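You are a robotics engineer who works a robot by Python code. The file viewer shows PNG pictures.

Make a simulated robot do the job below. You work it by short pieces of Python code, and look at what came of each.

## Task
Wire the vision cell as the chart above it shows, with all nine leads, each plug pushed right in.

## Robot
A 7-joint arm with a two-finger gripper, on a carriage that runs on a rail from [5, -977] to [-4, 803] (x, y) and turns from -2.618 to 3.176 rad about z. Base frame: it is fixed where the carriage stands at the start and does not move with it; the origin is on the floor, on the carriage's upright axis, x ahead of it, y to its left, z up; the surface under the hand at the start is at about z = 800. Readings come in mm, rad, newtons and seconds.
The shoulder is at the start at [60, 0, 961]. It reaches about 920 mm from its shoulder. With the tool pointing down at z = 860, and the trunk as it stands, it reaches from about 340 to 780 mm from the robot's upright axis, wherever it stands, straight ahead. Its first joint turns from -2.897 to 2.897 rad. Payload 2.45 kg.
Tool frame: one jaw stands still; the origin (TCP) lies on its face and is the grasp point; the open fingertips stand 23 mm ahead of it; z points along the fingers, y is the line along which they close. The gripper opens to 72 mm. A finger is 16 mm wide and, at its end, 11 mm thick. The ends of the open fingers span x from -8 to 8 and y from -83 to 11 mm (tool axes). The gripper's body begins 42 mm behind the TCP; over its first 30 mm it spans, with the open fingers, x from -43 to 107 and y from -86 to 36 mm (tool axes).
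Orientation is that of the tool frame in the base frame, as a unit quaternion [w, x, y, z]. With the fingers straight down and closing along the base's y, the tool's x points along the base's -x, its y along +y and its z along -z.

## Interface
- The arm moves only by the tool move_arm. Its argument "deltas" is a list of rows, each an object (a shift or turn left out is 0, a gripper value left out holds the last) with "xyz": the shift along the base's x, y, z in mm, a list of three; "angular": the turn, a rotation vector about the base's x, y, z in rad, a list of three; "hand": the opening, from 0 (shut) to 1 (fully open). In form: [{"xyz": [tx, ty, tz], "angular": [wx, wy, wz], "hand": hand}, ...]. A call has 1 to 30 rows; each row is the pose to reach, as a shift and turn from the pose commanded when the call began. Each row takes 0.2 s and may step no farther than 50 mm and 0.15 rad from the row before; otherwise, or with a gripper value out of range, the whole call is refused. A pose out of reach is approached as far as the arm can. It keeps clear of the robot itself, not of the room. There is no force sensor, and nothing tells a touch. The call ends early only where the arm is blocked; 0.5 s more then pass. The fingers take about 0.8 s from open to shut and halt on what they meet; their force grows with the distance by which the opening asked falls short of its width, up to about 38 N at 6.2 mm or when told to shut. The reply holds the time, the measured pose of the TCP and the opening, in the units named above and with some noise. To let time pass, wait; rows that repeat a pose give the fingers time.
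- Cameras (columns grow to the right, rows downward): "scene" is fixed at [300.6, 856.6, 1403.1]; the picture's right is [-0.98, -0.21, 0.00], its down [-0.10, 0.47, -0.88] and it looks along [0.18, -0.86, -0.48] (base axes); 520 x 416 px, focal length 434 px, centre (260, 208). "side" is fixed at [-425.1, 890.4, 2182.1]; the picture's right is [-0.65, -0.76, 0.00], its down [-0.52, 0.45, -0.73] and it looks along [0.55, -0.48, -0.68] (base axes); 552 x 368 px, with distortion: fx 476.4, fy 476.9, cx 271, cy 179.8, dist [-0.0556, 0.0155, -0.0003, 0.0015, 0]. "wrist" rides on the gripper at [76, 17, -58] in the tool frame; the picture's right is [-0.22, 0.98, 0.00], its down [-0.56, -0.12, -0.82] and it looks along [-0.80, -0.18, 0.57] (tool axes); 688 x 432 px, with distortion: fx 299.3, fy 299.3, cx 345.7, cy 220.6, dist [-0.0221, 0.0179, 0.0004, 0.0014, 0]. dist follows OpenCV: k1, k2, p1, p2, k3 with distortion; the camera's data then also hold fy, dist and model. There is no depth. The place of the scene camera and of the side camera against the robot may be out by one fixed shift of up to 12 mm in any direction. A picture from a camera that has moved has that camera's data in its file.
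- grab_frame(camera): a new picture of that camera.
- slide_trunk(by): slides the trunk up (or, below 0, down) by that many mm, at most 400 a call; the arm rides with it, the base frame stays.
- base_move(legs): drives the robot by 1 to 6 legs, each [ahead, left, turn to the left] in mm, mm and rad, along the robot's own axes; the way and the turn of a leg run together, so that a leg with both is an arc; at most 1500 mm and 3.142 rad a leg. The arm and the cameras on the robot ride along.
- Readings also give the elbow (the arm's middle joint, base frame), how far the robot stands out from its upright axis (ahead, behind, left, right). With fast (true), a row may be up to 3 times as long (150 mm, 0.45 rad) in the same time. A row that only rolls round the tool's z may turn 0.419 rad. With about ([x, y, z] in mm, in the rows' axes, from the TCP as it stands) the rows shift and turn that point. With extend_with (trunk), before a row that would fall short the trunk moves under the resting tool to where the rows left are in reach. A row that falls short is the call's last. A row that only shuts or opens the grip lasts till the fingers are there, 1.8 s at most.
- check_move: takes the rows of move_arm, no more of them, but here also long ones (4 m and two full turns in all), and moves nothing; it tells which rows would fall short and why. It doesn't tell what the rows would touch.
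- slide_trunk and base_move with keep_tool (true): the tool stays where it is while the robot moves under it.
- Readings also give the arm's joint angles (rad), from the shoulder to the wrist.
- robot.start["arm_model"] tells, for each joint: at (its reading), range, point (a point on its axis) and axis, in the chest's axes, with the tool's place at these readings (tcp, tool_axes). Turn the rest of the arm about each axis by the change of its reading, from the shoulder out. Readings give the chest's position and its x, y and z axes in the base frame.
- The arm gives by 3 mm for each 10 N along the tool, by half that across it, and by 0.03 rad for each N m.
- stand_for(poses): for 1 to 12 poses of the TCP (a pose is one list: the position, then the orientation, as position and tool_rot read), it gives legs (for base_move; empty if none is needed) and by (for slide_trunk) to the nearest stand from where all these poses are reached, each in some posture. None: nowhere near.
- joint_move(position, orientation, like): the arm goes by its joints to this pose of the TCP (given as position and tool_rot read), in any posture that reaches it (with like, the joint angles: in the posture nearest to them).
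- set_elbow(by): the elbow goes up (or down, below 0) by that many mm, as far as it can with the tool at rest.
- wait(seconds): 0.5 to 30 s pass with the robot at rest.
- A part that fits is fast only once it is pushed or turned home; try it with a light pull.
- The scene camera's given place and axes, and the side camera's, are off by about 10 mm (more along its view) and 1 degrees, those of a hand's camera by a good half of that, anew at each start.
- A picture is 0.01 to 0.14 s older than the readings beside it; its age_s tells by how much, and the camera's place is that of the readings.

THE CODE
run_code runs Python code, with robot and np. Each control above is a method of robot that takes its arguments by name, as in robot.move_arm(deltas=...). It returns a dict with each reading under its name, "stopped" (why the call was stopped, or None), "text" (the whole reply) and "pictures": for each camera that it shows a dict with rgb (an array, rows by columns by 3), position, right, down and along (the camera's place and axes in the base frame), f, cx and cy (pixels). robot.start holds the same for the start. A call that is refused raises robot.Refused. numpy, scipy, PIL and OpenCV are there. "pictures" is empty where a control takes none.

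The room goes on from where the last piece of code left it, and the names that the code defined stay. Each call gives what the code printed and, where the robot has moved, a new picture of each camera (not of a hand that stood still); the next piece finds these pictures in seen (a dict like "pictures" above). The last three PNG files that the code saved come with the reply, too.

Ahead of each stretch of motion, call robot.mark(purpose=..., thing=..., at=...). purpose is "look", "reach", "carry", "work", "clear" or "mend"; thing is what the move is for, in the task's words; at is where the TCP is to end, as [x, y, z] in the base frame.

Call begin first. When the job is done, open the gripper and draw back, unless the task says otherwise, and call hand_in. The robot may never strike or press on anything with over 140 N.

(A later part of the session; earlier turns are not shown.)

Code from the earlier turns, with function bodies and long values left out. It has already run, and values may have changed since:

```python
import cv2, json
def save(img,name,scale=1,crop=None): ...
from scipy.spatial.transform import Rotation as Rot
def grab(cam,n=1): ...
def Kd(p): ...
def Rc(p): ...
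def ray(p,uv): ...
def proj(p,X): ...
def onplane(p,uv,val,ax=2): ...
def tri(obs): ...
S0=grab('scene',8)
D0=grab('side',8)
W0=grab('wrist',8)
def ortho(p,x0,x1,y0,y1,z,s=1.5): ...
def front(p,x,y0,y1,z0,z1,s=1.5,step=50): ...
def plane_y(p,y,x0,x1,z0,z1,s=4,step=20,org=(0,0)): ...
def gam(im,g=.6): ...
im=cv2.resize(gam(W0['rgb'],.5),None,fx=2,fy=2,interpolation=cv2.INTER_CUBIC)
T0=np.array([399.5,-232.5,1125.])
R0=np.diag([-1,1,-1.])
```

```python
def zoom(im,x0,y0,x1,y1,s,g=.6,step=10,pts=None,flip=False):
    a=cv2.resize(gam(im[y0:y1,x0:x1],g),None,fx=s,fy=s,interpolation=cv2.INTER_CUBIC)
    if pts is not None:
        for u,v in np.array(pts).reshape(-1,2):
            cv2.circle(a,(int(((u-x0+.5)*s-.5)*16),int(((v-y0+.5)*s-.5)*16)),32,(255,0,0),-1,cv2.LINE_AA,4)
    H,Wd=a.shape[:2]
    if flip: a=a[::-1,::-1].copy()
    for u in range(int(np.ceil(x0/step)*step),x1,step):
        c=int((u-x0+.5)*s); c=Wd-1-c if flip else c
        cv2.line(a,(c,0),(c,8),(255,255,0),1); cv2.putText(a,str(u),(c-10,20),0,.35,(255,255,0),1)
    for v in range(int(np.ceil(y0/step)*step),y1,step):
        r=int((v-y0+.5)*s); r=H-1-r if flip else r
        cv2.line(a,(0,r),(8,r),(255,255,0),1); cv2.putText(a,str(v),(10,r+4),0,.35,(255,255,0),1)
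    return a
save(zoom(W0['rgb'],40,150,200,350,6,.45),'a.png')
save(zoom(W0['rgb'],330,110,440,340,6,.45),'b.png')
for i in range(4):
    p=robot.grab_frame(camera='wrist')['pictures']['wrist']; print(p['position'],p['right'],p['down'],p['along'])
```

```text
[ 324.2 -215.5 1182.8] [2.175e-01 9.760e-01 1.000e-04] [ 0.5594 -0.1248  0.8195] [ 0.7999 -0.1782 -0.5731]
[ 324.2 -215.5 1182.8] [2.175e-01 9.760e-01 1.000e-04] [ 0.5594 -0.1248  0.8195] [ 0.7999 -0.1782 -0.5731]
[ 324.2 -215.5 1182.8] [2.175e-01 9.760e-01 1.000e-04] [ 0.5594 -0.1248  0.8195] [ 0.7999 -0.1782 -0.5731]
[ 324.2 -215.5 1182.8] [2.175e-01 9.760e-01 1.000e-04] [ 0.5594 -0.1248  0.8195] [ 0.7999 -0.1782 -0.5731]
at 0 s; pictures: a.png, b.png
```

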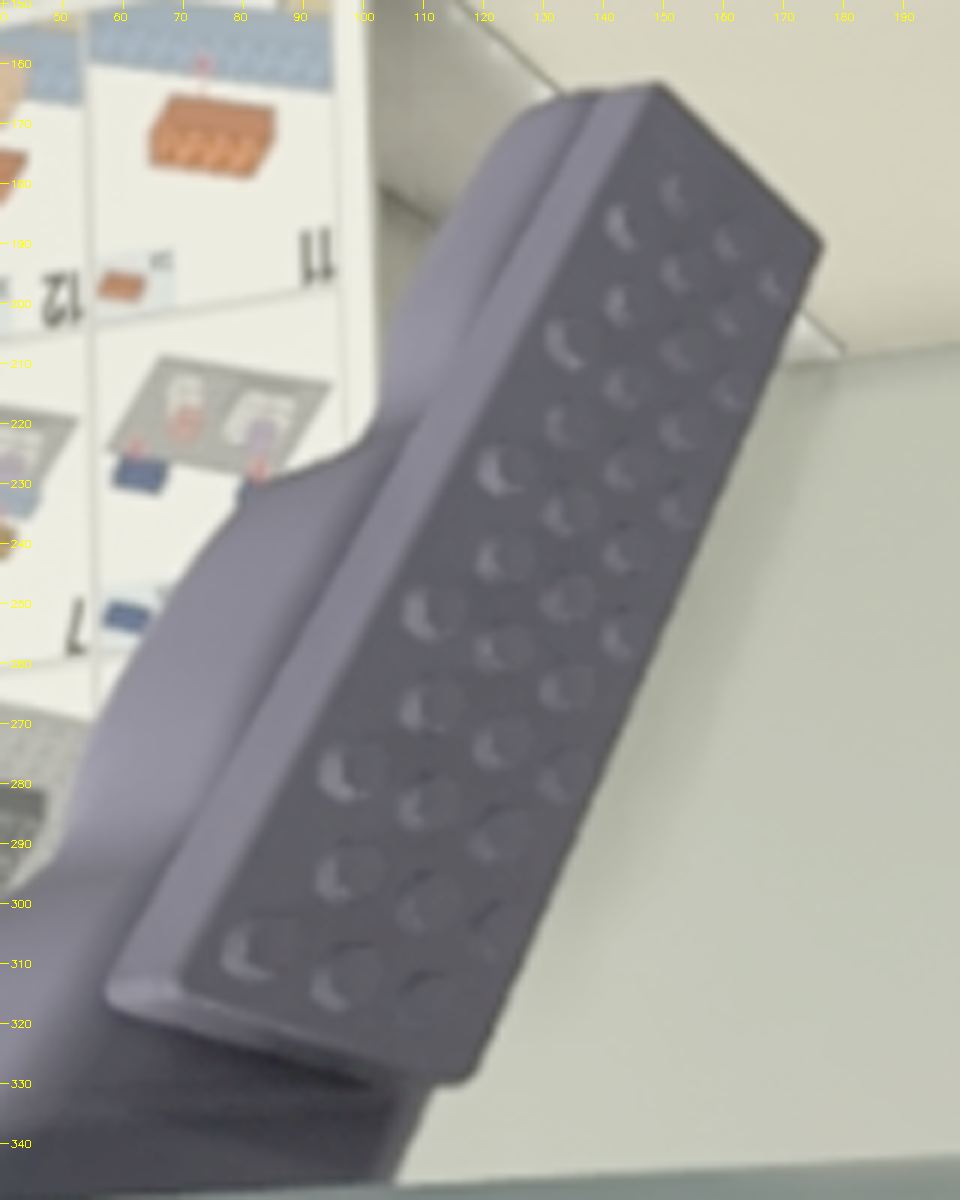

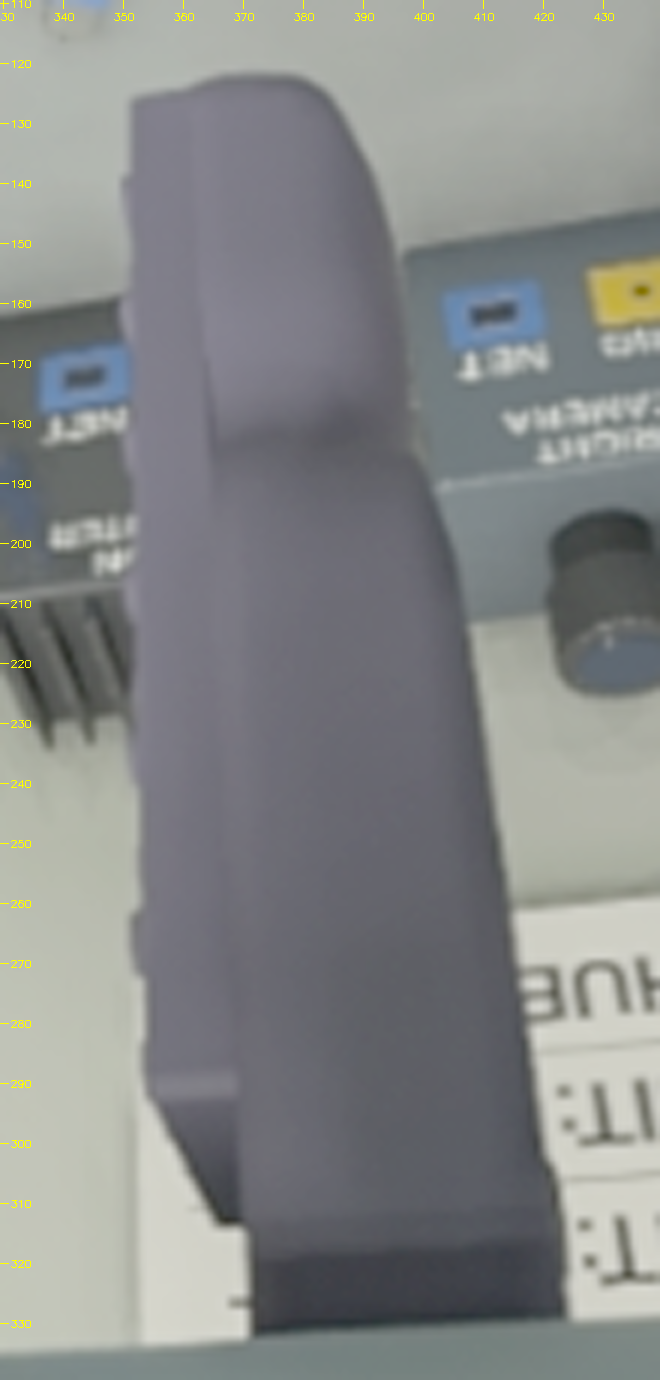

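```python
from scipy.optimize import least_squares
Rtc0=R0.T@Rc(W0); ttc0=R0.T@(W0['position']-T0); print(Rtc0,ttc0)
KW,DW=Kd(W0)
def projc(c): return cv2.projectPoints(np.array(c,float).reshape(-1,3),np.zeros(3),np.zeros(3),KW,DW)[0].reshape(-1,2)
def he(x): return Rtc0@Rot.from_rotvec(x[:3]).as_matrix(), ttc0+x[3:6]
def ptool(x,X):
    R,t=he(x); return projc((np.array(X,float).reshape(-1,3)-t)@R)
FUV=np.array([[149.7,163.2],[177.2,190.0],[69.2,314.5],[117.8,331.2],[351.3,125.8],[354.0,291.2],[365.8,313.8]])
def fpts(zt,hw,zp,w): return [[hw,-w,zp],[-hw,-w,zp],[hw,-w,zt],[-hw,-w,zt],[hw,0,zp],[hw,0,zt],[-hw,0,zt]]
def res(x):
    return np.r_[((ptool(x,fpts(*x[6:10]))-FUV)/.6).ravel(),x[:3]/.01,x[3:6]/5,(x[7]-8)/.5,(x[8]-23)/.5,(x[9]-72)/.5]
s=least_squares(res,np.r_[np.zeros(6),-23,8,23,72]); print(np.round(s.x,4)); print(np.round(s.fun,2))
print(np.sqrt(np.diag(np.linalg.inv(s.jac.T@s.jac))).round(4))
HE=s.x[:6].copy()
```

```text
[[-2.17528631e-01 -5.59363224e-01 -7.99871289e-01]
 [ 9.76053933e-01 -1.24764472e-01 -1.78192443e-01]
 [-1.21219485e-04 -8.19479475e-01  5.73108519e-01]] [ 75.3  17.  -57.8]
[ 1.20000e-03  4.70000e-03 -1.40000e-03 -1.04587e+01 -6.28100e+00
  4.22170e+00 -3.02849e+01  7.36220e+00  2.29578e+01  7.22130e+01]
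[ 0.25  0.02  0.44  0.13 -0.74  0.88  0.51 -1.13 -0.36  0.12  0.3   0.16
 -0.22 -0.27  0.12  0.47 -0.14 -2.09 -1.26  0.84 -1.28 -0.08  0.43]
[0.0034 0.0046 0.0018 0.6188 0.3059 0.8912 0.6753 0.1117 0.4976 0.4929]
at 0 s; pictures: none, as the robot has not moved
```

```python
A=np.radians(25)
def RT(yaw=0,a=None,roll=0):
    a=A if a is None else np.radians(a)
    return (Rot.from_euler('z',yaw,degrees=True)*Rot.from_euler('x',roll,degrees=True)*Rot.from_euler('y',-a)).as_matrix()@R0
def q2R(q): return Rot.from_quat([q[1],q[2],q[3],q[0]]).as_matrix()
cmd={'p':T0.copy(),'R':R0.copy(),'h':1.0}
def delta(p,R,h=None):
    d={'xyz':[float(v) for v in np.array(p)-cmd['p']],'angular':[float(v) for v in Rot.from_matrix(R@cmd['R'].T).as_rotvec()]}
    if h is not None: d['hand']=float(h)
    return d
for tgt in ([655,-445,849],[655,455,849],[655,20,849],[530,300,824]):
    r=robot.check_move(deltas=[delta([520,tgt[1]*.8,900],RT()),delta(tgt,RT())]); print(tgt,r['text'])
```

```text
[655, -445, 849] every row is in reach
[655, 455, 849] every row is in reach
[655, 20, 849] every row is in reach
[530, 300, 824] every row is in reach
at 0 s; pictures: scene, wrist, side
```

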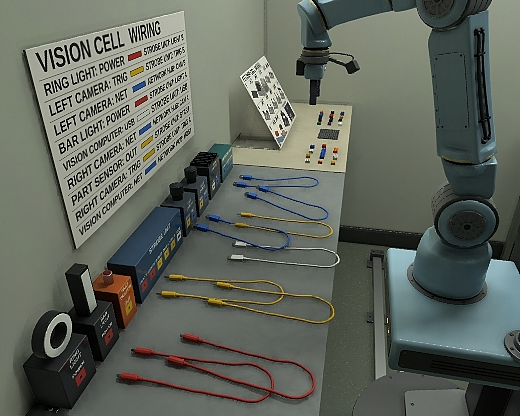

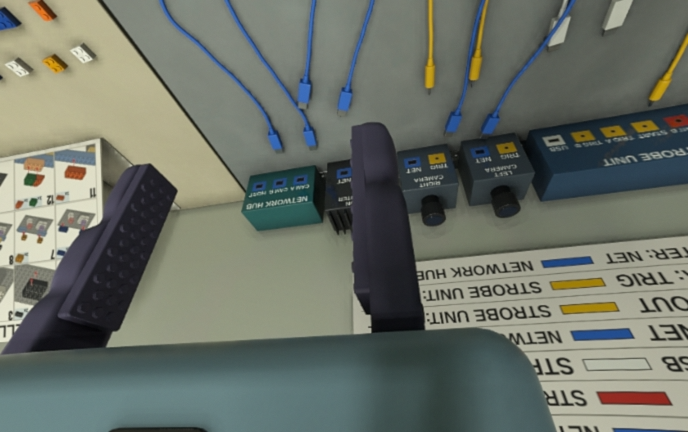

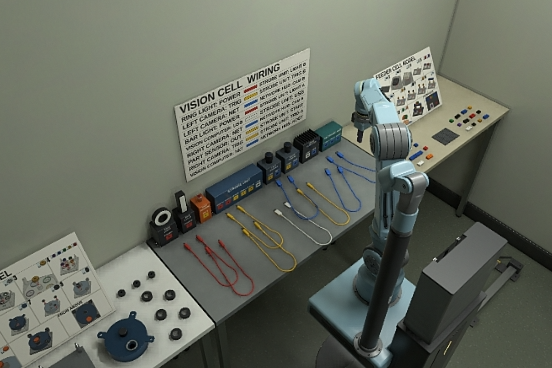

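```python
from scipy.interpolate import CubicSpline, PchipInterpolator
LOG=[]; VIEWS={}
last={'p':T0.copy(),'R':R0.copy(),'w':72.1}
def upd(r):
    last.update(p=np.array(r['position'],float),R=q2R(r['tool_rot']),w=r['width'],r=r)
def path(wps,v=200,w=0.6,nmin=1,ease=True):
    # wps: list of (p,R,h); smooth path from the commanded pose
    Ps=[cmd['p']]+[np.array(x[0],float) for x in wps]
    Rv=[np.zeros(3)]+[Rot.from_matrix(x[1]@cmd['R'].T).as_rotvec() for x in wps]
    H=[cmd['h']]
    for x in wps: H.append(H[-1] if x[2] is None else x[2])
    Ps=np.array(Ps);Rv=np.array(Rv);H=np.array(H)
    d=np.maximum(np.maximum(np.linalg.norm(np.diff(Ps,axis=0),axis=1),np.linalg.norm(np.diff(Rv,axis=0),axis=1)*v/w),1e-3)
    t=np.r_[0,np.cumsum(d**.7)]
    f=PchipInterpolator(t,np.c_[Ps,Rv,H]); tt=np.linspace(0,t[-1],600); Q=f(tt)
    ds=np.maximum(np.maximum(np.linalg.norm(np.diff(Q[:,:3],axis=0),axis=1)/v,np.linalg.norm(np.diff(Q[:,3:6],axis=0),axis=1)/w),1e-9)
    s=np.r_[0,np.cumsum(ds)]; T=s[-1]
    ta=min(.4,T) if ease else 0
    n=max(nmin,int(np.ceil((T+ta)/.2)))
    u=np.linspace(0,T+ta,n+1)[1:]
    if ta>0:
        ss=np.where(u<ta,u*u/2/ta,np.where(u>T,T-(T+ta-u)**2/2/ta,u-ta/2))
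    else: ss=u
    return [np.array([np.interp(x,s,Q[:,k]) for k in range(7)]) for x in ss]
def send(Q,quiet=False):
    rows=[]
    for q in Q:
        d={'xyz':[float(x) for x in q[:3]-cmd['p']],'angular':[float(x) for x in q[3:6]]}
        d['hand']=float(np.clip(q[6],0,1)); rows.append(d)
    r=robot.move_arm(deltas=rows); upd(r)
    q=Q[-1]; cmd['R']=Rot.from_rotvec(q[3:6]).as_matrix()@cmd['R']; cmd['p']=q[:3].copy(); cmd['h']=float(q[6])
    e=last['p']-cmd['p']; er=Rot.from_matrix(last['R']@cmd['R'].T).as_rotvec()
    LOG.append((cmd['p'].copy(),cmd['R'].copy(),last['p'].copy(),last['R'].copy(),last['w']))
    if not quiet: print('t',r['t'],'n',len(Q),'pos',last['p'],'err',e.round(1),'rot err',(er*1000).round(1),'w',last['w'],'stopped',r['stopped'])
    if r['stopped']: print(r['text'])
    return r
def go(wps,**k): return send(path(wps,**k))
def view(name,n=4):
    p=grab('wrist',n); p['tp']=last['p'].copy(); p['tR']=last['R'].copy(); p['w']=last['w']; p['cp']=cmd['p'].copy(); p['cR']=cmd['R'].copy(); VIEWS[name]=p; return p
W0['tp']=T0.copy();W0['tR']=R0.copy();W0['w']=72.1;W0['cp']=T0.copy();W0['cR']=R0.copy();VIEWS['v0']=W0
robot.mark(purpose='reach',thing='blue lead, first plug (RIGHT CAMERA: NET)',at=[555,-265,824])
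r=go([([425,-238,1080],RT(-18),.7)])
print(r['text']); print(list(r['pictures']))
p=view('v1'); print(last['R'].T@(p['position']-last['p']), Rot.from_matrix(Rtc0.T@last['R'].T@Rc(p)).as_rotvec())
save(p['rgb'][::-1,::-1].copy(),'a.png',2)
```

```text
t 2.2 n 7 pos [ 425.6 -237.9 1080.7] err [0.6 0.1 0.7] rot err [-0.7  2.   3.4] w 50.5 stopped None
t: 2.2
position: [425.6, -237.9, 1080.7]
tool_rot: [0.213, 0.151, 0.965, -0.034]
width: 50.5
joint angles: [0.026, 0.061, -0.634, 2.014, 0.072, 0.792, -0.726]
elbow: [115.5, -26.5, 1364.4]
joints allow a turn about the tool's z of: [5.76, -2.269]
trunk travel left (down, up): [-444.0, 146.0]
robot x, y, heading: [-1.5, -1.8, 0.003]
stands out: [448.0, 228.0, 1014.0, 1187.0]
chest position: [0.0, 1.3, 961.1]
chest axes: [[1.0, 0.0, -0.0001], [0.0, 1.0, 0.0], [0.0001, 0.0, 1.0]]
[]
[ 75.65340757  17.34697172 -57.31199259] [-0.00021557 -0.0011547  -0.00239844]
at 2 s; pictures: scene, wrist, side, a.png
```

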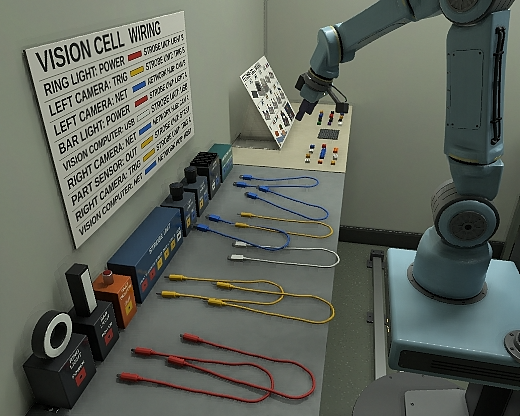

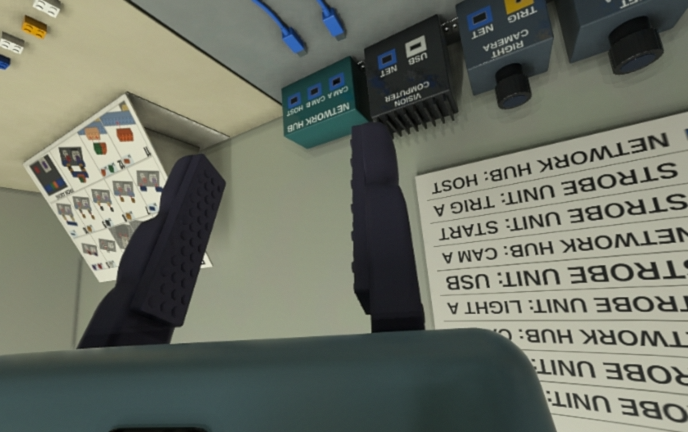

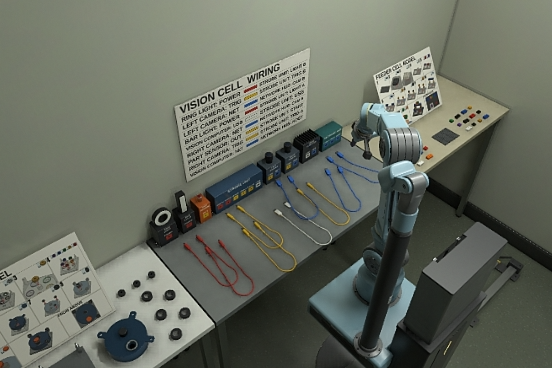

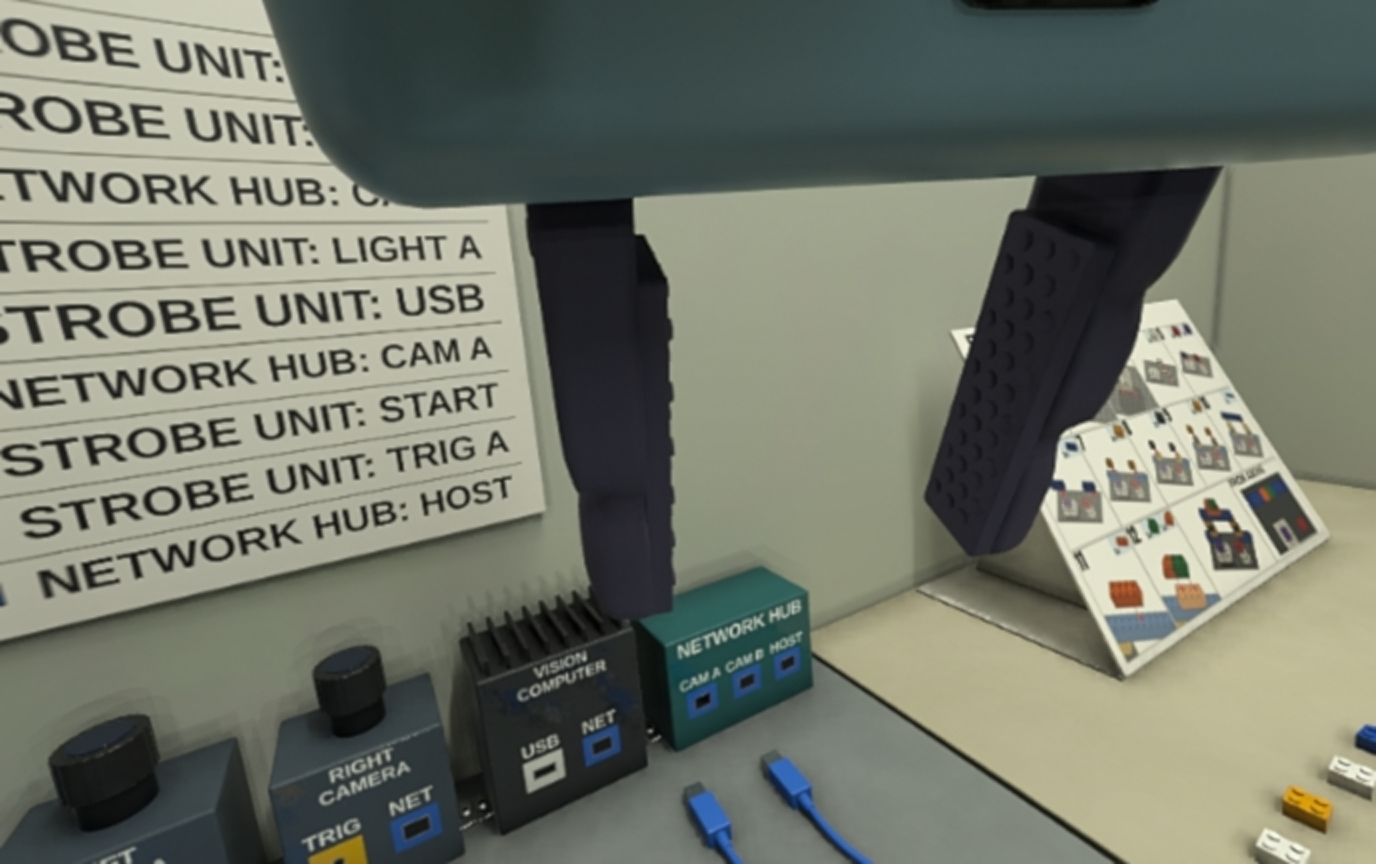

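```python
r=go([([480,-235,935],RT(-22),.55)])
p=view('v2'); print(last['R'].T@(p['position']-last['p']), Rot.from_matrix(Rtc0.T@last['R'].T@Rc(p)).as_rotvec())
save(p['rgb'][::-1,::-1].copy(),'a.png',2)
r=go([([520,-240,866],RT(-24),.42)])
p=view('v3'); print(last['R'].T@(p['position']-last['p']), Rot.from_matrix(Rtc0.T@last['R'].T@Rc(p)).as_rotvec())
save(p['rgb'][::-1,::-1].copy(),'b.png',2)
```

```text
t 3.9 n 6 pos [ 480.2 -235.   936.1] err [0.2 0.  1.1] rot err [ 3.  -1.8 -2.8] w 39.6 stopped None
[ 76.61504124  17.2311516  -57.12322531] [ 0.00248163  0.00268798 -0.00070942]
t 5.5 n 4 pos [ 519.6 -240.   865.8] err [-0.4  0.  -0.2] rot err [ 0.3  1.4 -0.1] w 30.7 stopped None
[ 75.37122367  19.06610574 -56.41801356] [0.00114813 0.00343201 0.00052436]
at 6 s; pictures: scene, wrist, side, a.png, b.png
```

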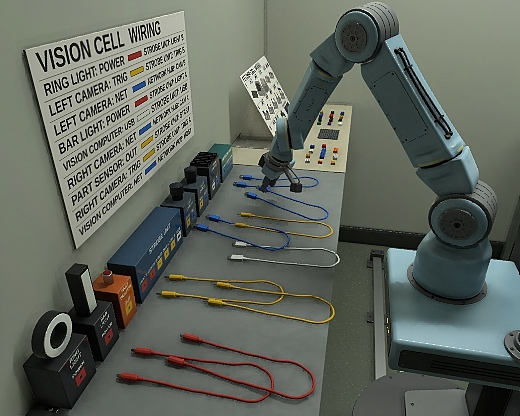

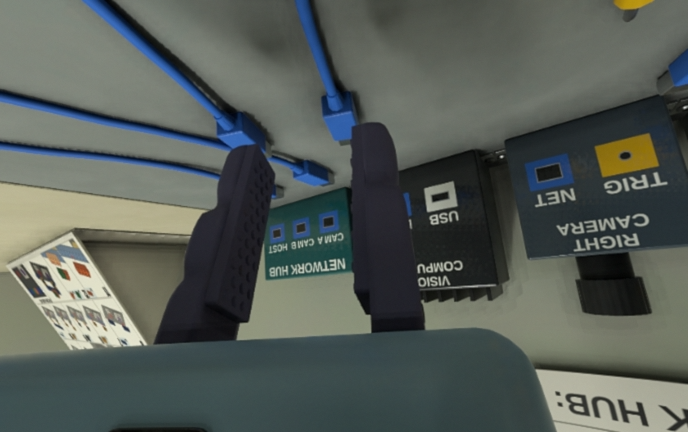

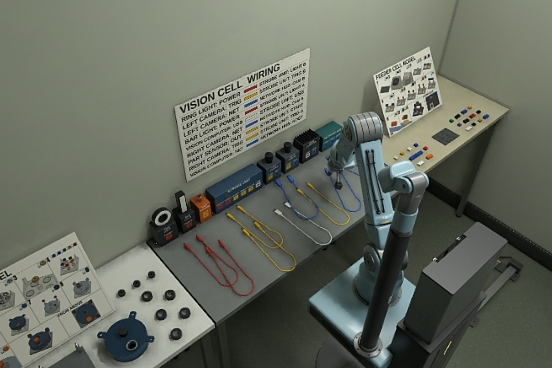

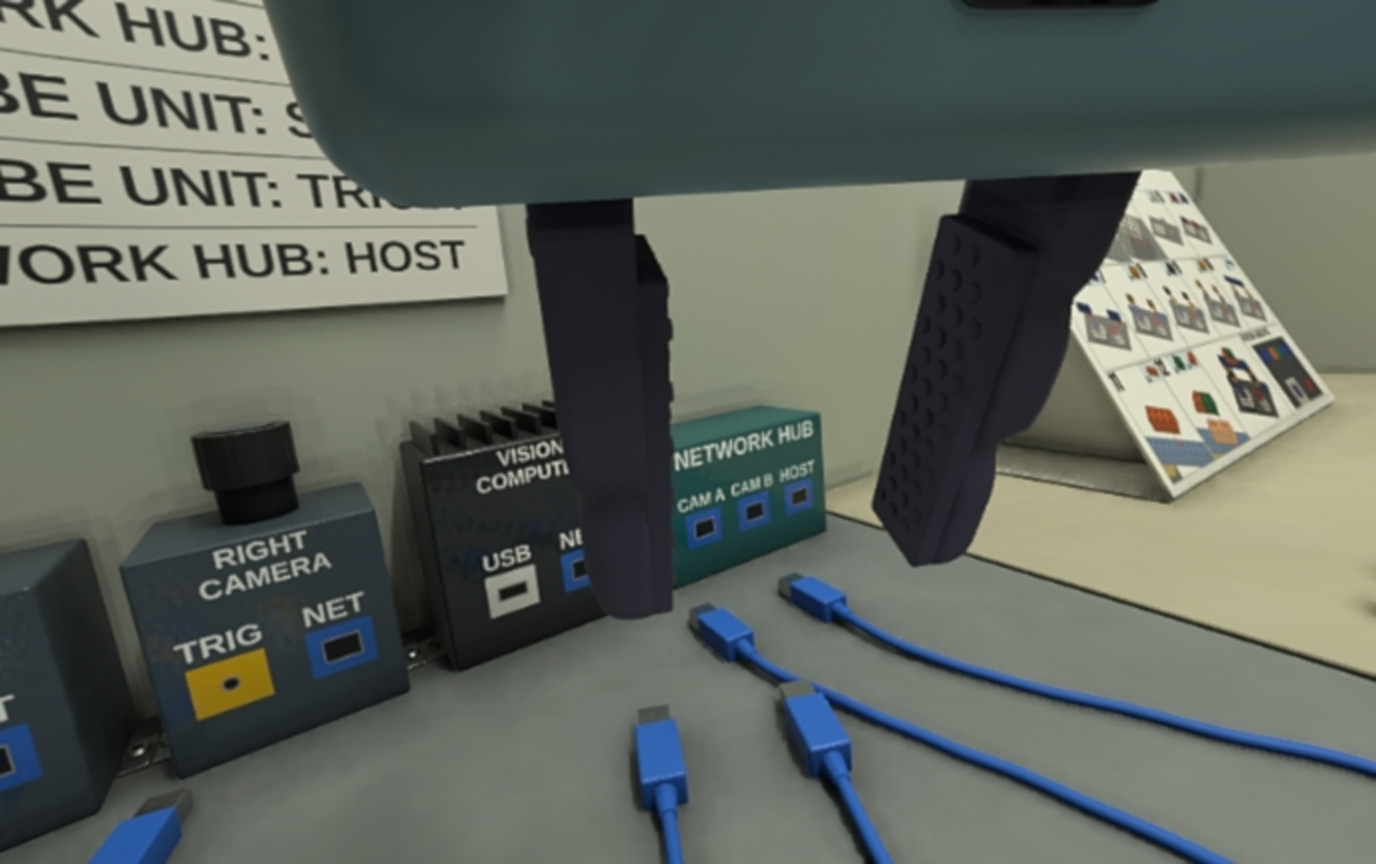

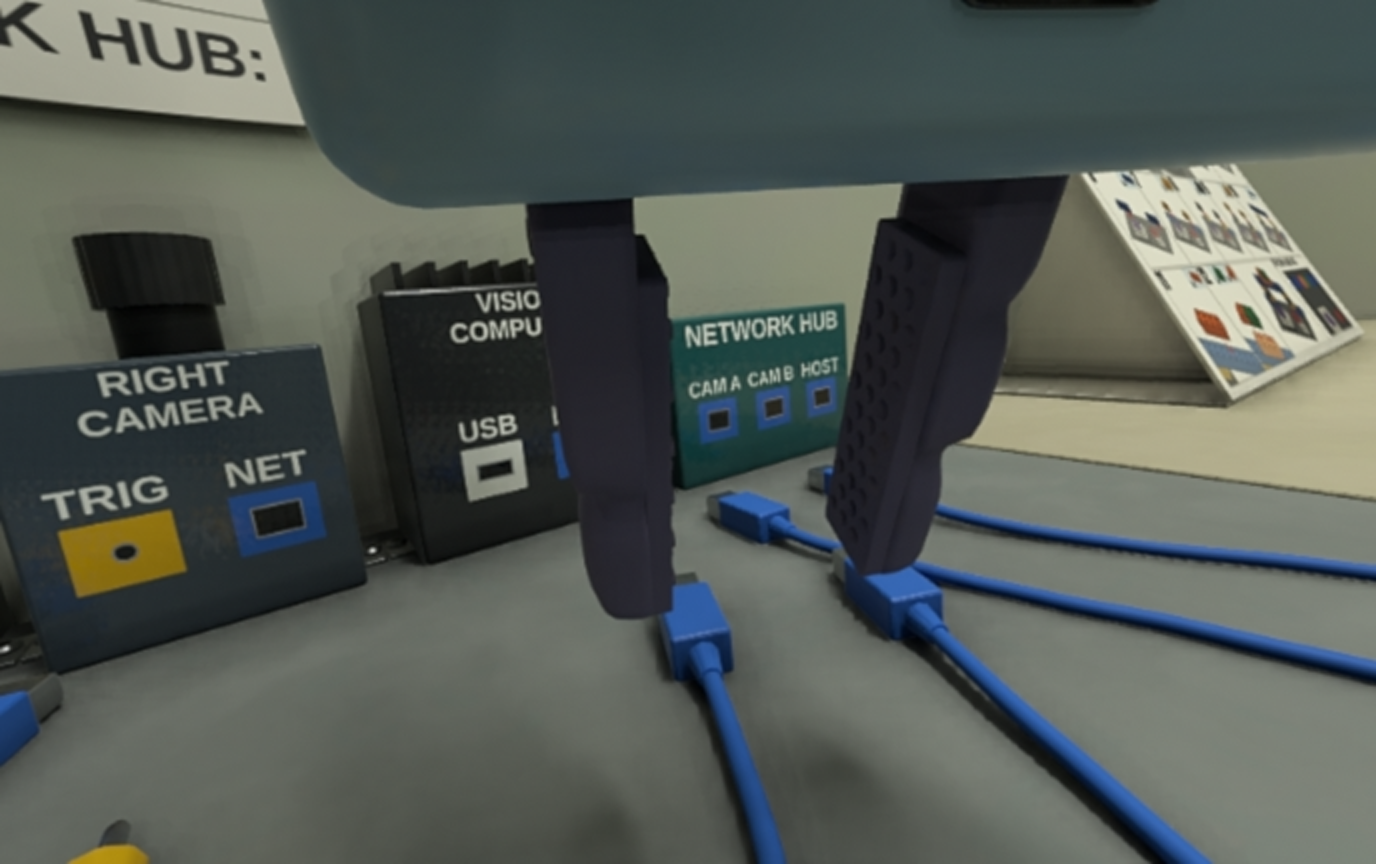

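```python
def f2(X,Y): return np.array([687-((X+.5)/2-.5),431-((Y+.5)/2-.5)])
for k,p in VIEWS.items():
    print(k,'vs cmd',(p['cR'].T@(p['position']-p['cp'])).round(2),(Rot.from_matrix(Rtc0.T@p['cR'].T@Rc(p)).as_rotvec()*1e3).round(2),'vs read',(p['tR'].T@(p['position']-p['tp'])).round(2))
p=grab('wrist'); print(p['position'],VIEWS['v3']['position'],p['along'],VIEWS['v3']['along'])
man={'v0':dict(LTRIG=(363,568),LNET=(415,560),RTRIG=(502,546),RNET=(550,538),PCNET=(686,518),CAMA=(775,503),CAMB=(816,497),HOST=(857,491),SUSB=(267,582),TRIGB=(210,591),TRIGA=(150,600),START=(86,611)),
'v1':dict(RNET=(416,829),PCUSB=(544,771),PCNET=(601,745),CAMA=(703,700),CAMB=(746,681),HOST=(787,663)),
'v2':dict(RTRIG=(231,684),RNET=(341,647),PCUSB=(512,591),CAMA=(704,527),CAMB=(754,511),HOST=(799,496)),
'v3':dict(RTRIG=(125,552),RNET=(277,519),PCUSB=(495,469),CAMA=(719,419),CAMB=(774,407),HOST=(822,397))}
def cam(p,x=None):
    x=HE if x is None else x
    Rt=Rc(p)@Rtc0.T
    q=dict(p); R=Rc(p)@Rot.from_rotvec(x[:3]).as_matrix()
    q['right'],q['down'],q['along']=R.T; q['position']=p['position']+Rt@x[3:6]
    return q
for name in ('RNET','PCUSB','CAMA','CAMB','HOST','RTRIG'):
    for x in (np.zeros(6),HE):
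        X,e=tri([(cam(VIEWS[k],x),f2(*m[name])) for k,m in man.items() if name in m]); print(name,X.round(1),e)
```

```text
v0 vs cmd [ 75.3  17.  -57.8] [0. 0. 0.] vs read [ 75.3  17.  -57.8]
v1 vs cmd [ 74.84  17.33 -57.85] [ 1.44  1.8  -4.57] vs read [ 75.65  17.35 -57.31]
v2 vs cmd [ 75.94  17.5  -58.03] [2.35 0.55 3.24] vs read [ 76.62  17.23 -57.12]
v3 vs cmd [ 75.71  18.92 -56.49] [2.43 3.14 0.02] vs read [ 75.37  19.07 -56.42]
[ 443.2 -185.1  885.2] [ 443.2 -185.1  885.2] [ 0.8126 -0.5532 -0.1835] [ 0.8126 -0.5532 -0.1835]
RNET [ 679.9 -181.   828.7] [array([ 2.4, -0.9]), array([0.2, 1.5]), array([-2.5,  0.6]), array([-3.6,  0.1])]
RNET [ 685.1 -188.6  830.2] [array([ 0.5, -0.1]), array([0.3, 0.2]), array([-1., -0.]), array([-0.6,  0.2])]
PCUSB [ 677.6 -253.2  829.6] [array([ 1.1, -0.1]), array([-0.5,  0.2]), array([-1. , -0.1])]
PCUSB [ 685.8 -261.7  830.1] [array([ 0.4, -0.1]), array([-0.4,  0.2]), array([-0.1, -0.2])]
CAMA [ 684.4 -373.8  826.1] [array([2.2, 0. ]), array([-0.2,  1.6]), array([-1.4,  0.2]), array([-1.6, -1.3])]
CAMA [ 687.6 -377.4  829.1] [array([0.5, 0.4]), array([ 0.2, -0.1]), array([-0.6,  0. ]), array([-0.6, -0.2])]
CAMB [ 683.8 -412.   826. ] [array([2.1, 0. ]), array([-0.6,  1.5]), array([-1. ,  0.2]), array([-1.2, -1.2])]
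CAMB [ 687.1 -414.7  829. ] [array([0.5, 0.4]), array([-0.2, -0.2]), array([-0.3,  0.1]), array([-0.3, -0.2])]
HOST [ 684.1 -451.5  825.4] [array([2.1, 0.2]), array([-0.7,  1.5]), array([-0.9, -0. ]), array([-1.2, -1. ])]
HOST [ 687.5 -453.3  828.5] [array([0.5, 0.5]), array([-0.2, -0.2]), array([-0.2, -0.2]), array([-0.5, -0. ])]
RTRIG [ 679.  -143.5  829.6] [array([ 2.6, -0.7]), array([-3.1,  1.5]), array([-4.6,  0.7])]
RTRIG [ 683.8 -151.4  830.9] [array([ 0.7, -0.1]), array([-1.3,  0.4]), array([-0.7,  0.2])]
at 6 s; pictures: none, as the robot has not moved
```

```python
from scipy.ndimage import map_coordinates, gaussian_filter1d
def samp(im,uv):
    return np.stack([map_coordinates(im[...,c].astype(float),[uv[...,1],uv[...,0]],order=1,mode='nearest') for c in range(3)],-1)
def undist(uv): return cv2.undistortPoints(np.array(uv,float).reshape(-1,1,2),KW,DW).reshape(-1,2)
# mask of the hand in the wrist picture
def handmask(w):
    m=np.zeros((432,688),np.uint8)
    cv2.fillPoly(m,[np.array([[348,121],[384,119],[399,150],[402,185],[412,215],[428,328],[490,324],[530,350],[562,432],[0,432],[0,350],[368,330],[350,295]],np.int32)],1)
    pts=[[x,-w+.8-y,z] for x,y,z in [(8.5,0,24),(-8.5,0,24),(8.5,0,-32),(-8.5,0,-32),(8.5,11,24),(-8.5,11,24),(9.5,15,-5),(9.5,16,-45),(-9,3,-45),(9,3,-45)]]
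    cv2.fillConvexPoly(m,cv2.convexHull(ptool(HE,pts).astype(np.int32)),1)
    return m
def edge_pts(p,uvs,nrm,rng=3.,minc=12):
    s=np.arange(-rng,rng+.01,.25); pr=samp(p['rgb'],uvs[:,None,:]+s[None,:,None]*nrm[:,None,:])
    out=[]
    for i,c in enumerate(pr):
        g=np.gradient(gaussian_filter1d(c,1.5,axis=0,mode='nearest'),axis=0); m=np.linalg.norm(g,axis=1); k=int(np.argmax(m[3:-3]))+3
        lo,hi=max(k-7,0),min(k+7,len(s)-1); d=c[hi]-c[lo]; con=np.linalg.norm(d)
        if con<minc: continue
        gg=np.clip(g[lo:hi+1]@(d/con),0,None); gg=np.clip(gg-.15*gg.max(),0,None)
        if gg.sum()<=0: continue
        out.append((i,(s[lo:hi+1]*gg).sum()/gg.sum(),con))
    return out
def meas_seg(p,c,P0,P1,rng=3.,mask=None,lo=.15,hi=.85,minc=12,nmax=10):
    a,b=proj(c,[P0,P1]); L=np.linalg.norm(b-a)
    if np.any(((np.array([P0,P1])-c['position'])@c['along'])<20) or L<3: return np.zeros((0,2))
    n=int(np.clip(L/2.5,3,nmax)); t=np.linspace(lo,hi,n); uv=proj(c,np.array(P0)[None]*(1-t[:,None])+np.array(P1)[None]*t[:,None])
    d=(b-a)/L; nr=np.tile([d[1],-d[0]],(n,1))
    ok=(uv[:,0]>5)&(uv[:,0]<682)&(uv[:,1]>5)&(uv[:,1]<426)
    if mask is not None: ok&=mask[np.clip(uv[:,1].astype(int),0,431),np.clip(uv[:,0].astype(int),0,687)]==0
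    uv=uv[ok];nr=nr[ok]
    if len(uv)==0: return np.zeros((0,2))
    e=edge_pts(p,uv,nr,rng,minc)
    return np.array([uv[i]+o*nr[i] for i,o,_ in e]).reshape(-1,2)
def lineres(Rw,tw,P0,P1,nuv):
    a=(P0-tw)@Rw; b=(P1-tw)@Rw; l=np.cross(a,b); l/=np.linalg.norm(l[...,:2],axis=-1,keepdims=True)
    return (l[...,0]*nuv[:,0]+l[...,1]*nuv[:,1]+l[...,2])*299.3
SY=dict(RING=447,BAR=358,SENS=280,LIGHTA=214,LIGHTB=176,START=134,TRIGA=96,TRIGB=57,SUSB=18,LTRIG=-48,LNET=-86,RTRIG=-151,RNET=-188.6,PCUSB=-261.7,PCNET=-300,CAMA=-377,CAMB=-415,HOST=-453)
G=dict(x0=684.,sl=-.005,z0=829.8,S=24.,zs=0.)
def sock(n,G_=None,SY_=None):
    G_=G_ or G; SY_=SY_ or SY; y=SY_[n]
    return np.array([G_['x0']+G_['sl']*y,y,G_['z0']+G_['zs']*y])
def plate(n,G_=None,SY_=None,sy=None,sz=None):
    G_=G_ or G; c=sock(n,G_,SY_); h=G_['S']/2; ey=np.array([G_['sl'],1,0])*(sy or h); ez=np.array([0,0,1.])*(sz or h)
    return np.array([c+ey+ez,c-ey+ez,c-ey-ez,c+ey-ez])
for n,v in man['v0'].items(): print(n,onplane(cam(W0),f2(*v),684-.005*SY[n],0).round(1))
def overlay(p,c,segs,pts=None,s=2,crop=None,g=.7,flip=True):
    x0,y0,x1,y1=crop or (0,0,688,432); x0=max(int(x0),0);y0=max(int(y0),0);x1=min(int(x1),688);y1=min(int(y1),432)
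    a=cv2.resize(gam(p['rgb'][y0:y1,x0:x1],g),None,fx=s,fy=s,interpolation=cv2.INTER_CUBIC)
    tr=lambda uv: tuple(int(np.clip(v,-1e6,1e6)) for v in ((np.array(uv)-[x0,y0]+.5)*s-.5)*16)
    for sg in segs:
        P0,P1=sg[:2]; col=sg[2] if len(sg)>2 else (0,255,0)
        if np.any(((np.array([P0,P1])-c['position'])@c['along'])<20): continue
        uv=proj(c,np.linspace(P0,P1,4))
        for i in range(3): cv2.line(a,tr(uv[i]),tr(uv[i+1]),col,1,cv2.LINE_AA,4)
    if pts is not None:
        for q in pts: cv2.circle(a,tr(q),20,(255,0,255),-1,cv2.LINE_AA,4)
    return a[::-1,::-1].copy() if flip else a
def loop(P): return [(P[i],P[(i+1)%len(P)]) for i in range(len(P))]
segs=sum([loop(plate(n)) for n in SY],[])
save(overlay(VIEWS['v3'],cam(VIEWS['v3']),segs,s=3,crop=(240,100,688,280)),'a.png')
save(overlay(VIEWS['v0'],cam(VIEWS['v0']),segs,s=3,crop=(240,100,688,230)),'b.png')
```

```text
LTRIG [[684.2 -50.2 829.8]]
LNET [[684.4 -87.4 829.6]]
RTRIG [[ 684.8 -152.3  830. ]]
RNET [[ 684.9 -189.5  830.5]]
PCNET [[ 685.5 -300.1  828.8]]
CAMA [[ 685.9 -377.8  829.7]]
CAMB [[ 686.1 -415.2  829. ]]
HOST [[ 686.3 -453.8  828.2]]
SUSB [[683.9  15.5 830.9]]
TRIGB [[683.7  52.8 830.9]]
TRIGA [[683.5  90.2 831.5]]
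START [[683.3 128.8 830.8]]
at 6 s; pictures: a.png, b.png
```

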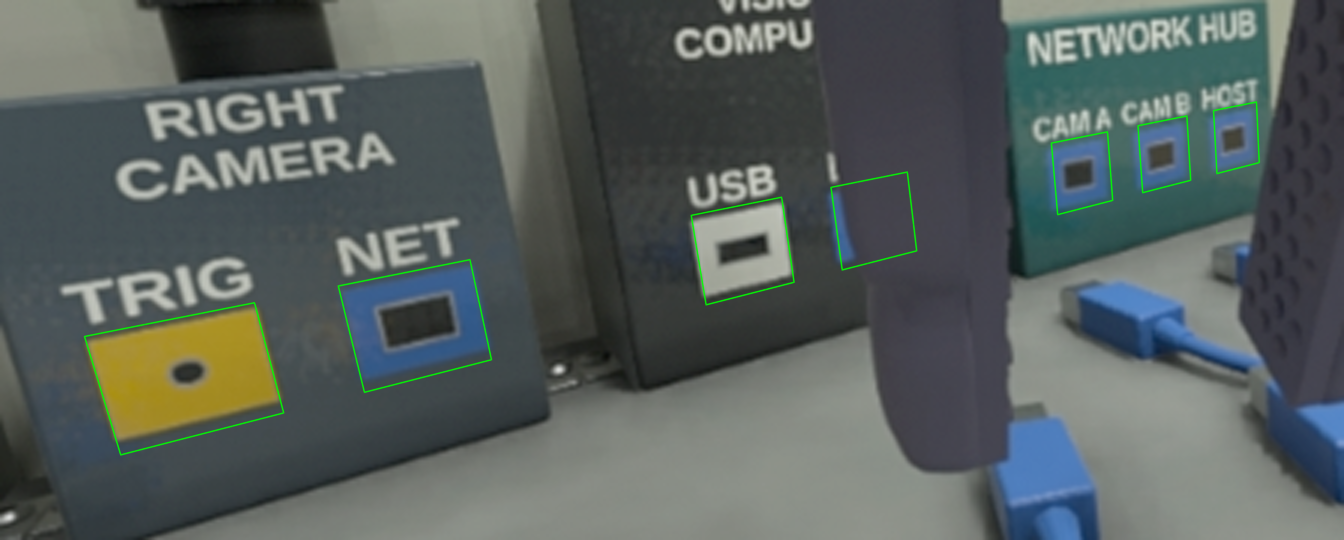

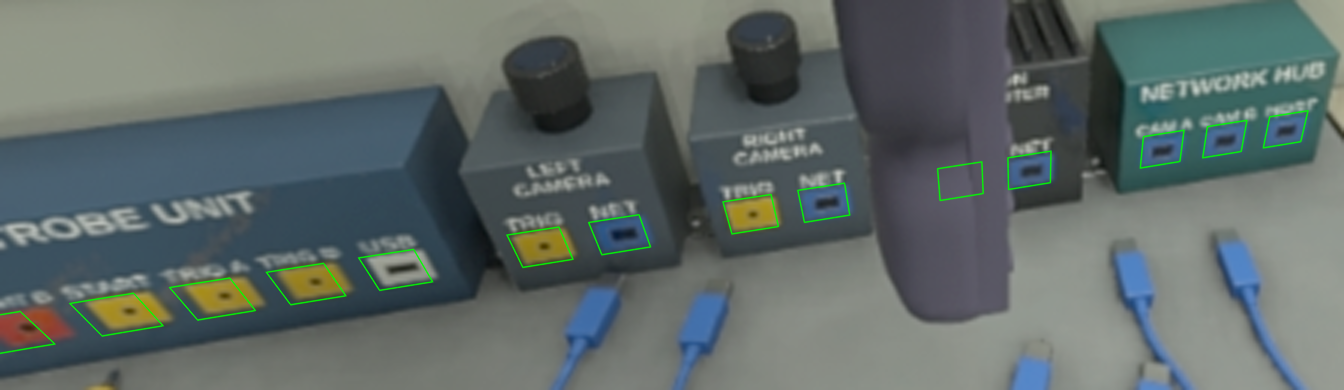

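```python
SY.update(START=129,TRIGA=91,TRIGB=53,SUSB=15.3,LTRIG=-50,LNET=-87.6,RTRIG=-151.7,RNET=-189.5,LIGHTB=167,LIGHTA=205,SENS=272,BAR=349,RING=438)
G=dict(x0=684.,sl=-.005,z0=830.3,S=24.,Sz=21.,zs=0.)
def plate(n,G_=None,SY_=None):
    G_=G_ or G; c=sock(n,G_,SY_); ey=np.array([G_['sl'],1,0])*G_['S']/2; ez=np.array([0,0,1.])*G_['Sz']/2
    return np.array([c+ey+ez,c-ey+ez,c-ey-ez,c+ey-ez])
def toolpose0(p):
    # mean of the three sources: picture, reading, command
    Rp=Rc(p)@Rtc0.T; tp=p['position']-Rp@TTC
    R=Rot.from_matrix([Rp,p['tR'],p['cR']]).mean().as_matrix(); t=(tp+p['tp']+p['cp'])/3
    return R,t
TTC=np.array([75.7,17.4,-57.5])
def he(x): return Rtc0@Rot.from_rotvec(x[:3]).as_matrix(), TTC+x[3:6]
def campose(p,x=None,d=None):
    x=HE if x is None else x; d=p.get('d',np.zeros(6)) if d is None else d
    if 'T0' not in p: p['T0']=toolpose0(p)
    R,t=p['T0']; R=Rot.from_rotvec(d[:3]).as_matrix()@R; t=t+d[3:]
    r,tt=he(x); return R@r,t+R@tt,R,t
def cam(p,x=None,d=None):
    R,t,_,_=campose(p,x,d); q=dict(p); q['right'],q['down'],q['along']=R.T; q['position']=t; return q
def meas_plates(p,names,rng=3.):
    c=cam(p); m=handmask(p['w']); obs=[]
    if 'xmask' in p: m=m|p['xmask']
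    for n in names:
        P=plate(n)
        for i in range(4):
            L=np.linalg.norm(np.diff(proj(c,[P[i],P[(i+1)%4]]),axis=0))
            uv=meas_seg(p,c,P[i],P[(i+1)%4],min(rng,max(1.75,L*.14)),m)
            if len(uv)>=2: obs.append((n,i,uv,undist(uv)))
    p['obs']=obs; return obs
def BA(keys,verbose=True,fixHE=False):
    global HE,G,FP
    names=sorted({o[0] for k in keys for o in VIEWS[k]['obs']}); gk=list(G)
    x0=np.r_[HE,FP,[G[k] for k in gk],[SY[n] for n in names],np.concatenate([VIEWS[k].get('d',np.zeros(6)) for k in keys])]
    ng=10+len(gk); nn=ng+len(names); HE0=HE.copy()
    pk={}
    for k in keys:
        o=VIEWS[k]['obs']
        pk[k]=(np.concatenate([[names.index(a[0])]*len(a[2]) for a in o]),np.concatenate([[a[1]]*len(a[2]) for a in o]),np.concatenate([a[3] for a in o]),np.concatenate([[1/np.sqrt(len(a[2]))]*len(a[2]) for a in o]))
    def res(x,parts=False):
        G_=dict(zip(gk,x[10:ng])); SY_=dict(zip(names,x[ng:nn])); PL=np.array([plate(n,G_,SY_) for n in names]); out=[]; pr=[]
        for j,k in enumerate(keys):
            d=x[nn+6*j:nn+6*j+6]; R,t,_,_=campose(VIEWS[k],x[:6],d); ni,ei,nuv,w=pk[k]
            e=lineres(R,t,PL[ni,ei],PL[ni,(ei+1)%4],nuv); pr.append(e)
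            out+=[e*w/.15,d[:3]/.0015,d[3:]/.4]
        f=(ptool(x[:6],fpts(*x[6:10]))-FUV).ravel()
        out+=[f/.7,x[:3]/.015,x[3:6]/10,[(x[7]-7.5)/.7,(x[8]-23)/.5,(x[9]-72.3)/.7,G_['zs']/.002]]
        if fixHE: out+=[(x[:6]-HE0)*1e4]
        return (pr,f) if parts else np.concatenate(out)
    s=least_squares(res,x0,loss='soft_l1',x_scale='jac'); x=s.x
    HE=x[:6].copy(); FP=x[6:10].copy(); G=dict(zip(gk,x[10:ng])); SY.update(zip(names,x[ng:nn]))
    for j,k in enumerate(keys): VIEWS[k]['d']=x[nn+6*j:nn+6*j+6].copy()
    if verbose:
        sd=np.sqrt(np.diag(np.linalg.pinv(s.jac.T@s.jac))); pr,f=res(x,True)
        print('HE',HE.round(4),'sd',sd[:6].round(4),'FP',FP.round(2)); print({k:(round(v,4),round(q,4)) for (k,v),q in zip(G.items(),sd[10:ng])}); print({n:round(SY[n],2) for n in SY}); print('finger',f.round(1))
        for k,e in zip(keys,pr): print(k,len(e),'med',np.median(abs(e)).round(2),'d',(VIEWS[k]['d']*[1e3,1e3,1e3,1,1,1]).round(2))
FP=np.array([-30.3,7.4,23,72.2]); HE[3:]+=ttc0-TTC
NM=['START','TRIGA','TRIGB','SUSB','LTRIG','LNET','RTRIG','RNET','PCUSB','PCNET','CAMA','CAMB','HOST']
for it in range(3):
    for k in VIEWS: meas_plates(VIEWS[k],NM)
    BA(list(VIEWS),it==2)
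segs=sum([loop(plate(n)) for n in SY],[])
p=VIEWS['v3'];save(overlay(p,cam(p),segs,np.concatenate([o[2] for o in p['obs']]),s=3,crop=(240,100,688,280)),'a.png')
```

```text
HE [-3.7000e-03  6.6000e-03 -7.0000e-04 -1.0328e+01 -6.7197e+00  4.1386e+00] sd [0.0024 0.0035 0.002  0.7291 0.2583 0.9832] FP [-30.27   7.39  23.05  72.42]
{'x0': (np.float64(687.3785), np.float64(1.6885)), 'sl': (np.float64(0.0007), np.float64(0.0041)), 'z0': (np.float64(831.5098), np.float64(1.0312)), 'S': (np.float64(24.4804), np.float64(0.0748)), 'Sz': (np.float64(20.739), np.float64(0.0879)), 'zs': (np.float64(-0.0015), np.float64(0.0017))}
{'RING': 438, 'BAR': 349, 'SENS': 272, 'LIGHTA': 205, 'LIGHTB': 167, 'START': np.float64(131.83), 'TRIGA': np.float64(93.21), 'TRIGB': np.float64(55.07), 'SUSB': np.float64(16.73), 'LTRIG': np.float64(-48.79), 'LNET': np.float64(-86.7), 'RTRIG': np.float64(-151.22), 'RNET': np.float64(-189.52), 'PCUSB': np.float64(-262.84), 'PCNET': np.float64(-300.83), 'CAMA': np.float64(-376.82), 'CAMB': np.float64(-414.7), 'HOST': np.float64(-452.39)}
finger [-0.4 -0.1 -0.1 -0.1 -0.1  0.7  0.7 -0.8 -0.4  0.   0.3  0.3 -0.1 -0.3]
v0 230 med 0.2 d [ 1.   -1.53 -0.68 -0.13  0.05  0.07]
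v1 155 med 0.2 d [ 0.13  0.49 -0.57 -0.27 -0.19 -0.29]
v2 207 med 0.09 d [ 0.31  0.12 -0.42  0.08 -0.13 -0.02]
v3 198 med 0.14 d [-1.13  0.05  2.93  0.38  0.32  0.22]
at 6 s; pictures: a.png
```

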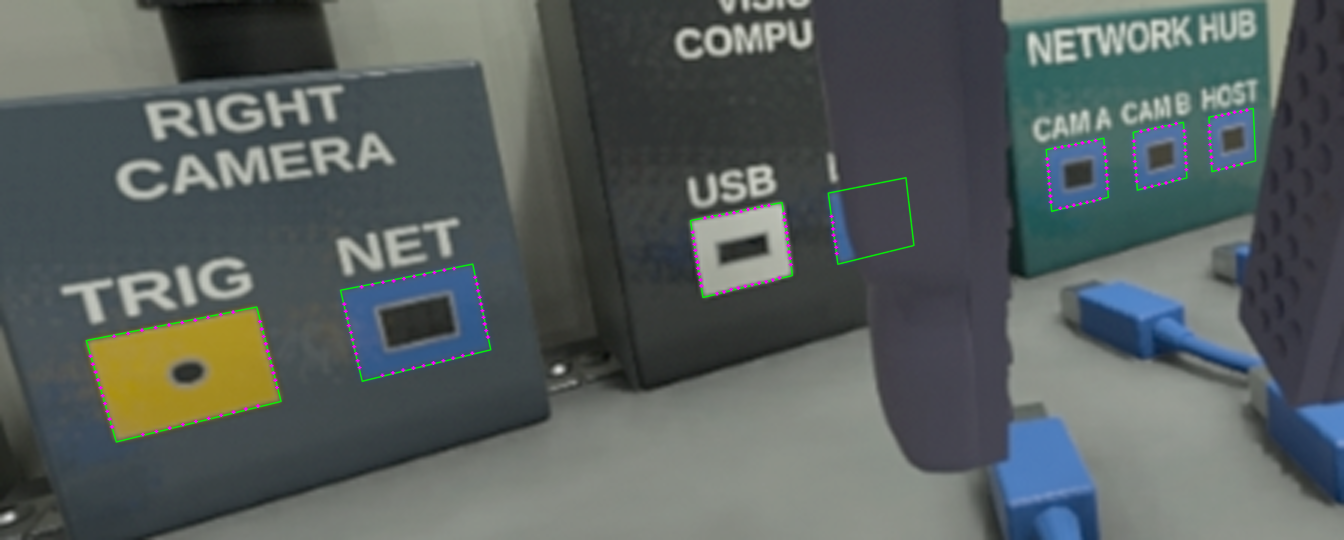

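```python
save(zoom(VIEWS['v2']['rgb'],255,10,385,145,9,.6,flip=True),'a.png')
save(zoom(VIEWS['v3']['rgb'],200,70,370,195,8,.6,flip=True),'b.png')
save(zoom(VIEWS['v3']['rgb'],510,140,660,205,9,.6,flip=True),'c.png')
```

```text
at 6 s; pictures: a.png, b.png, c.png
```

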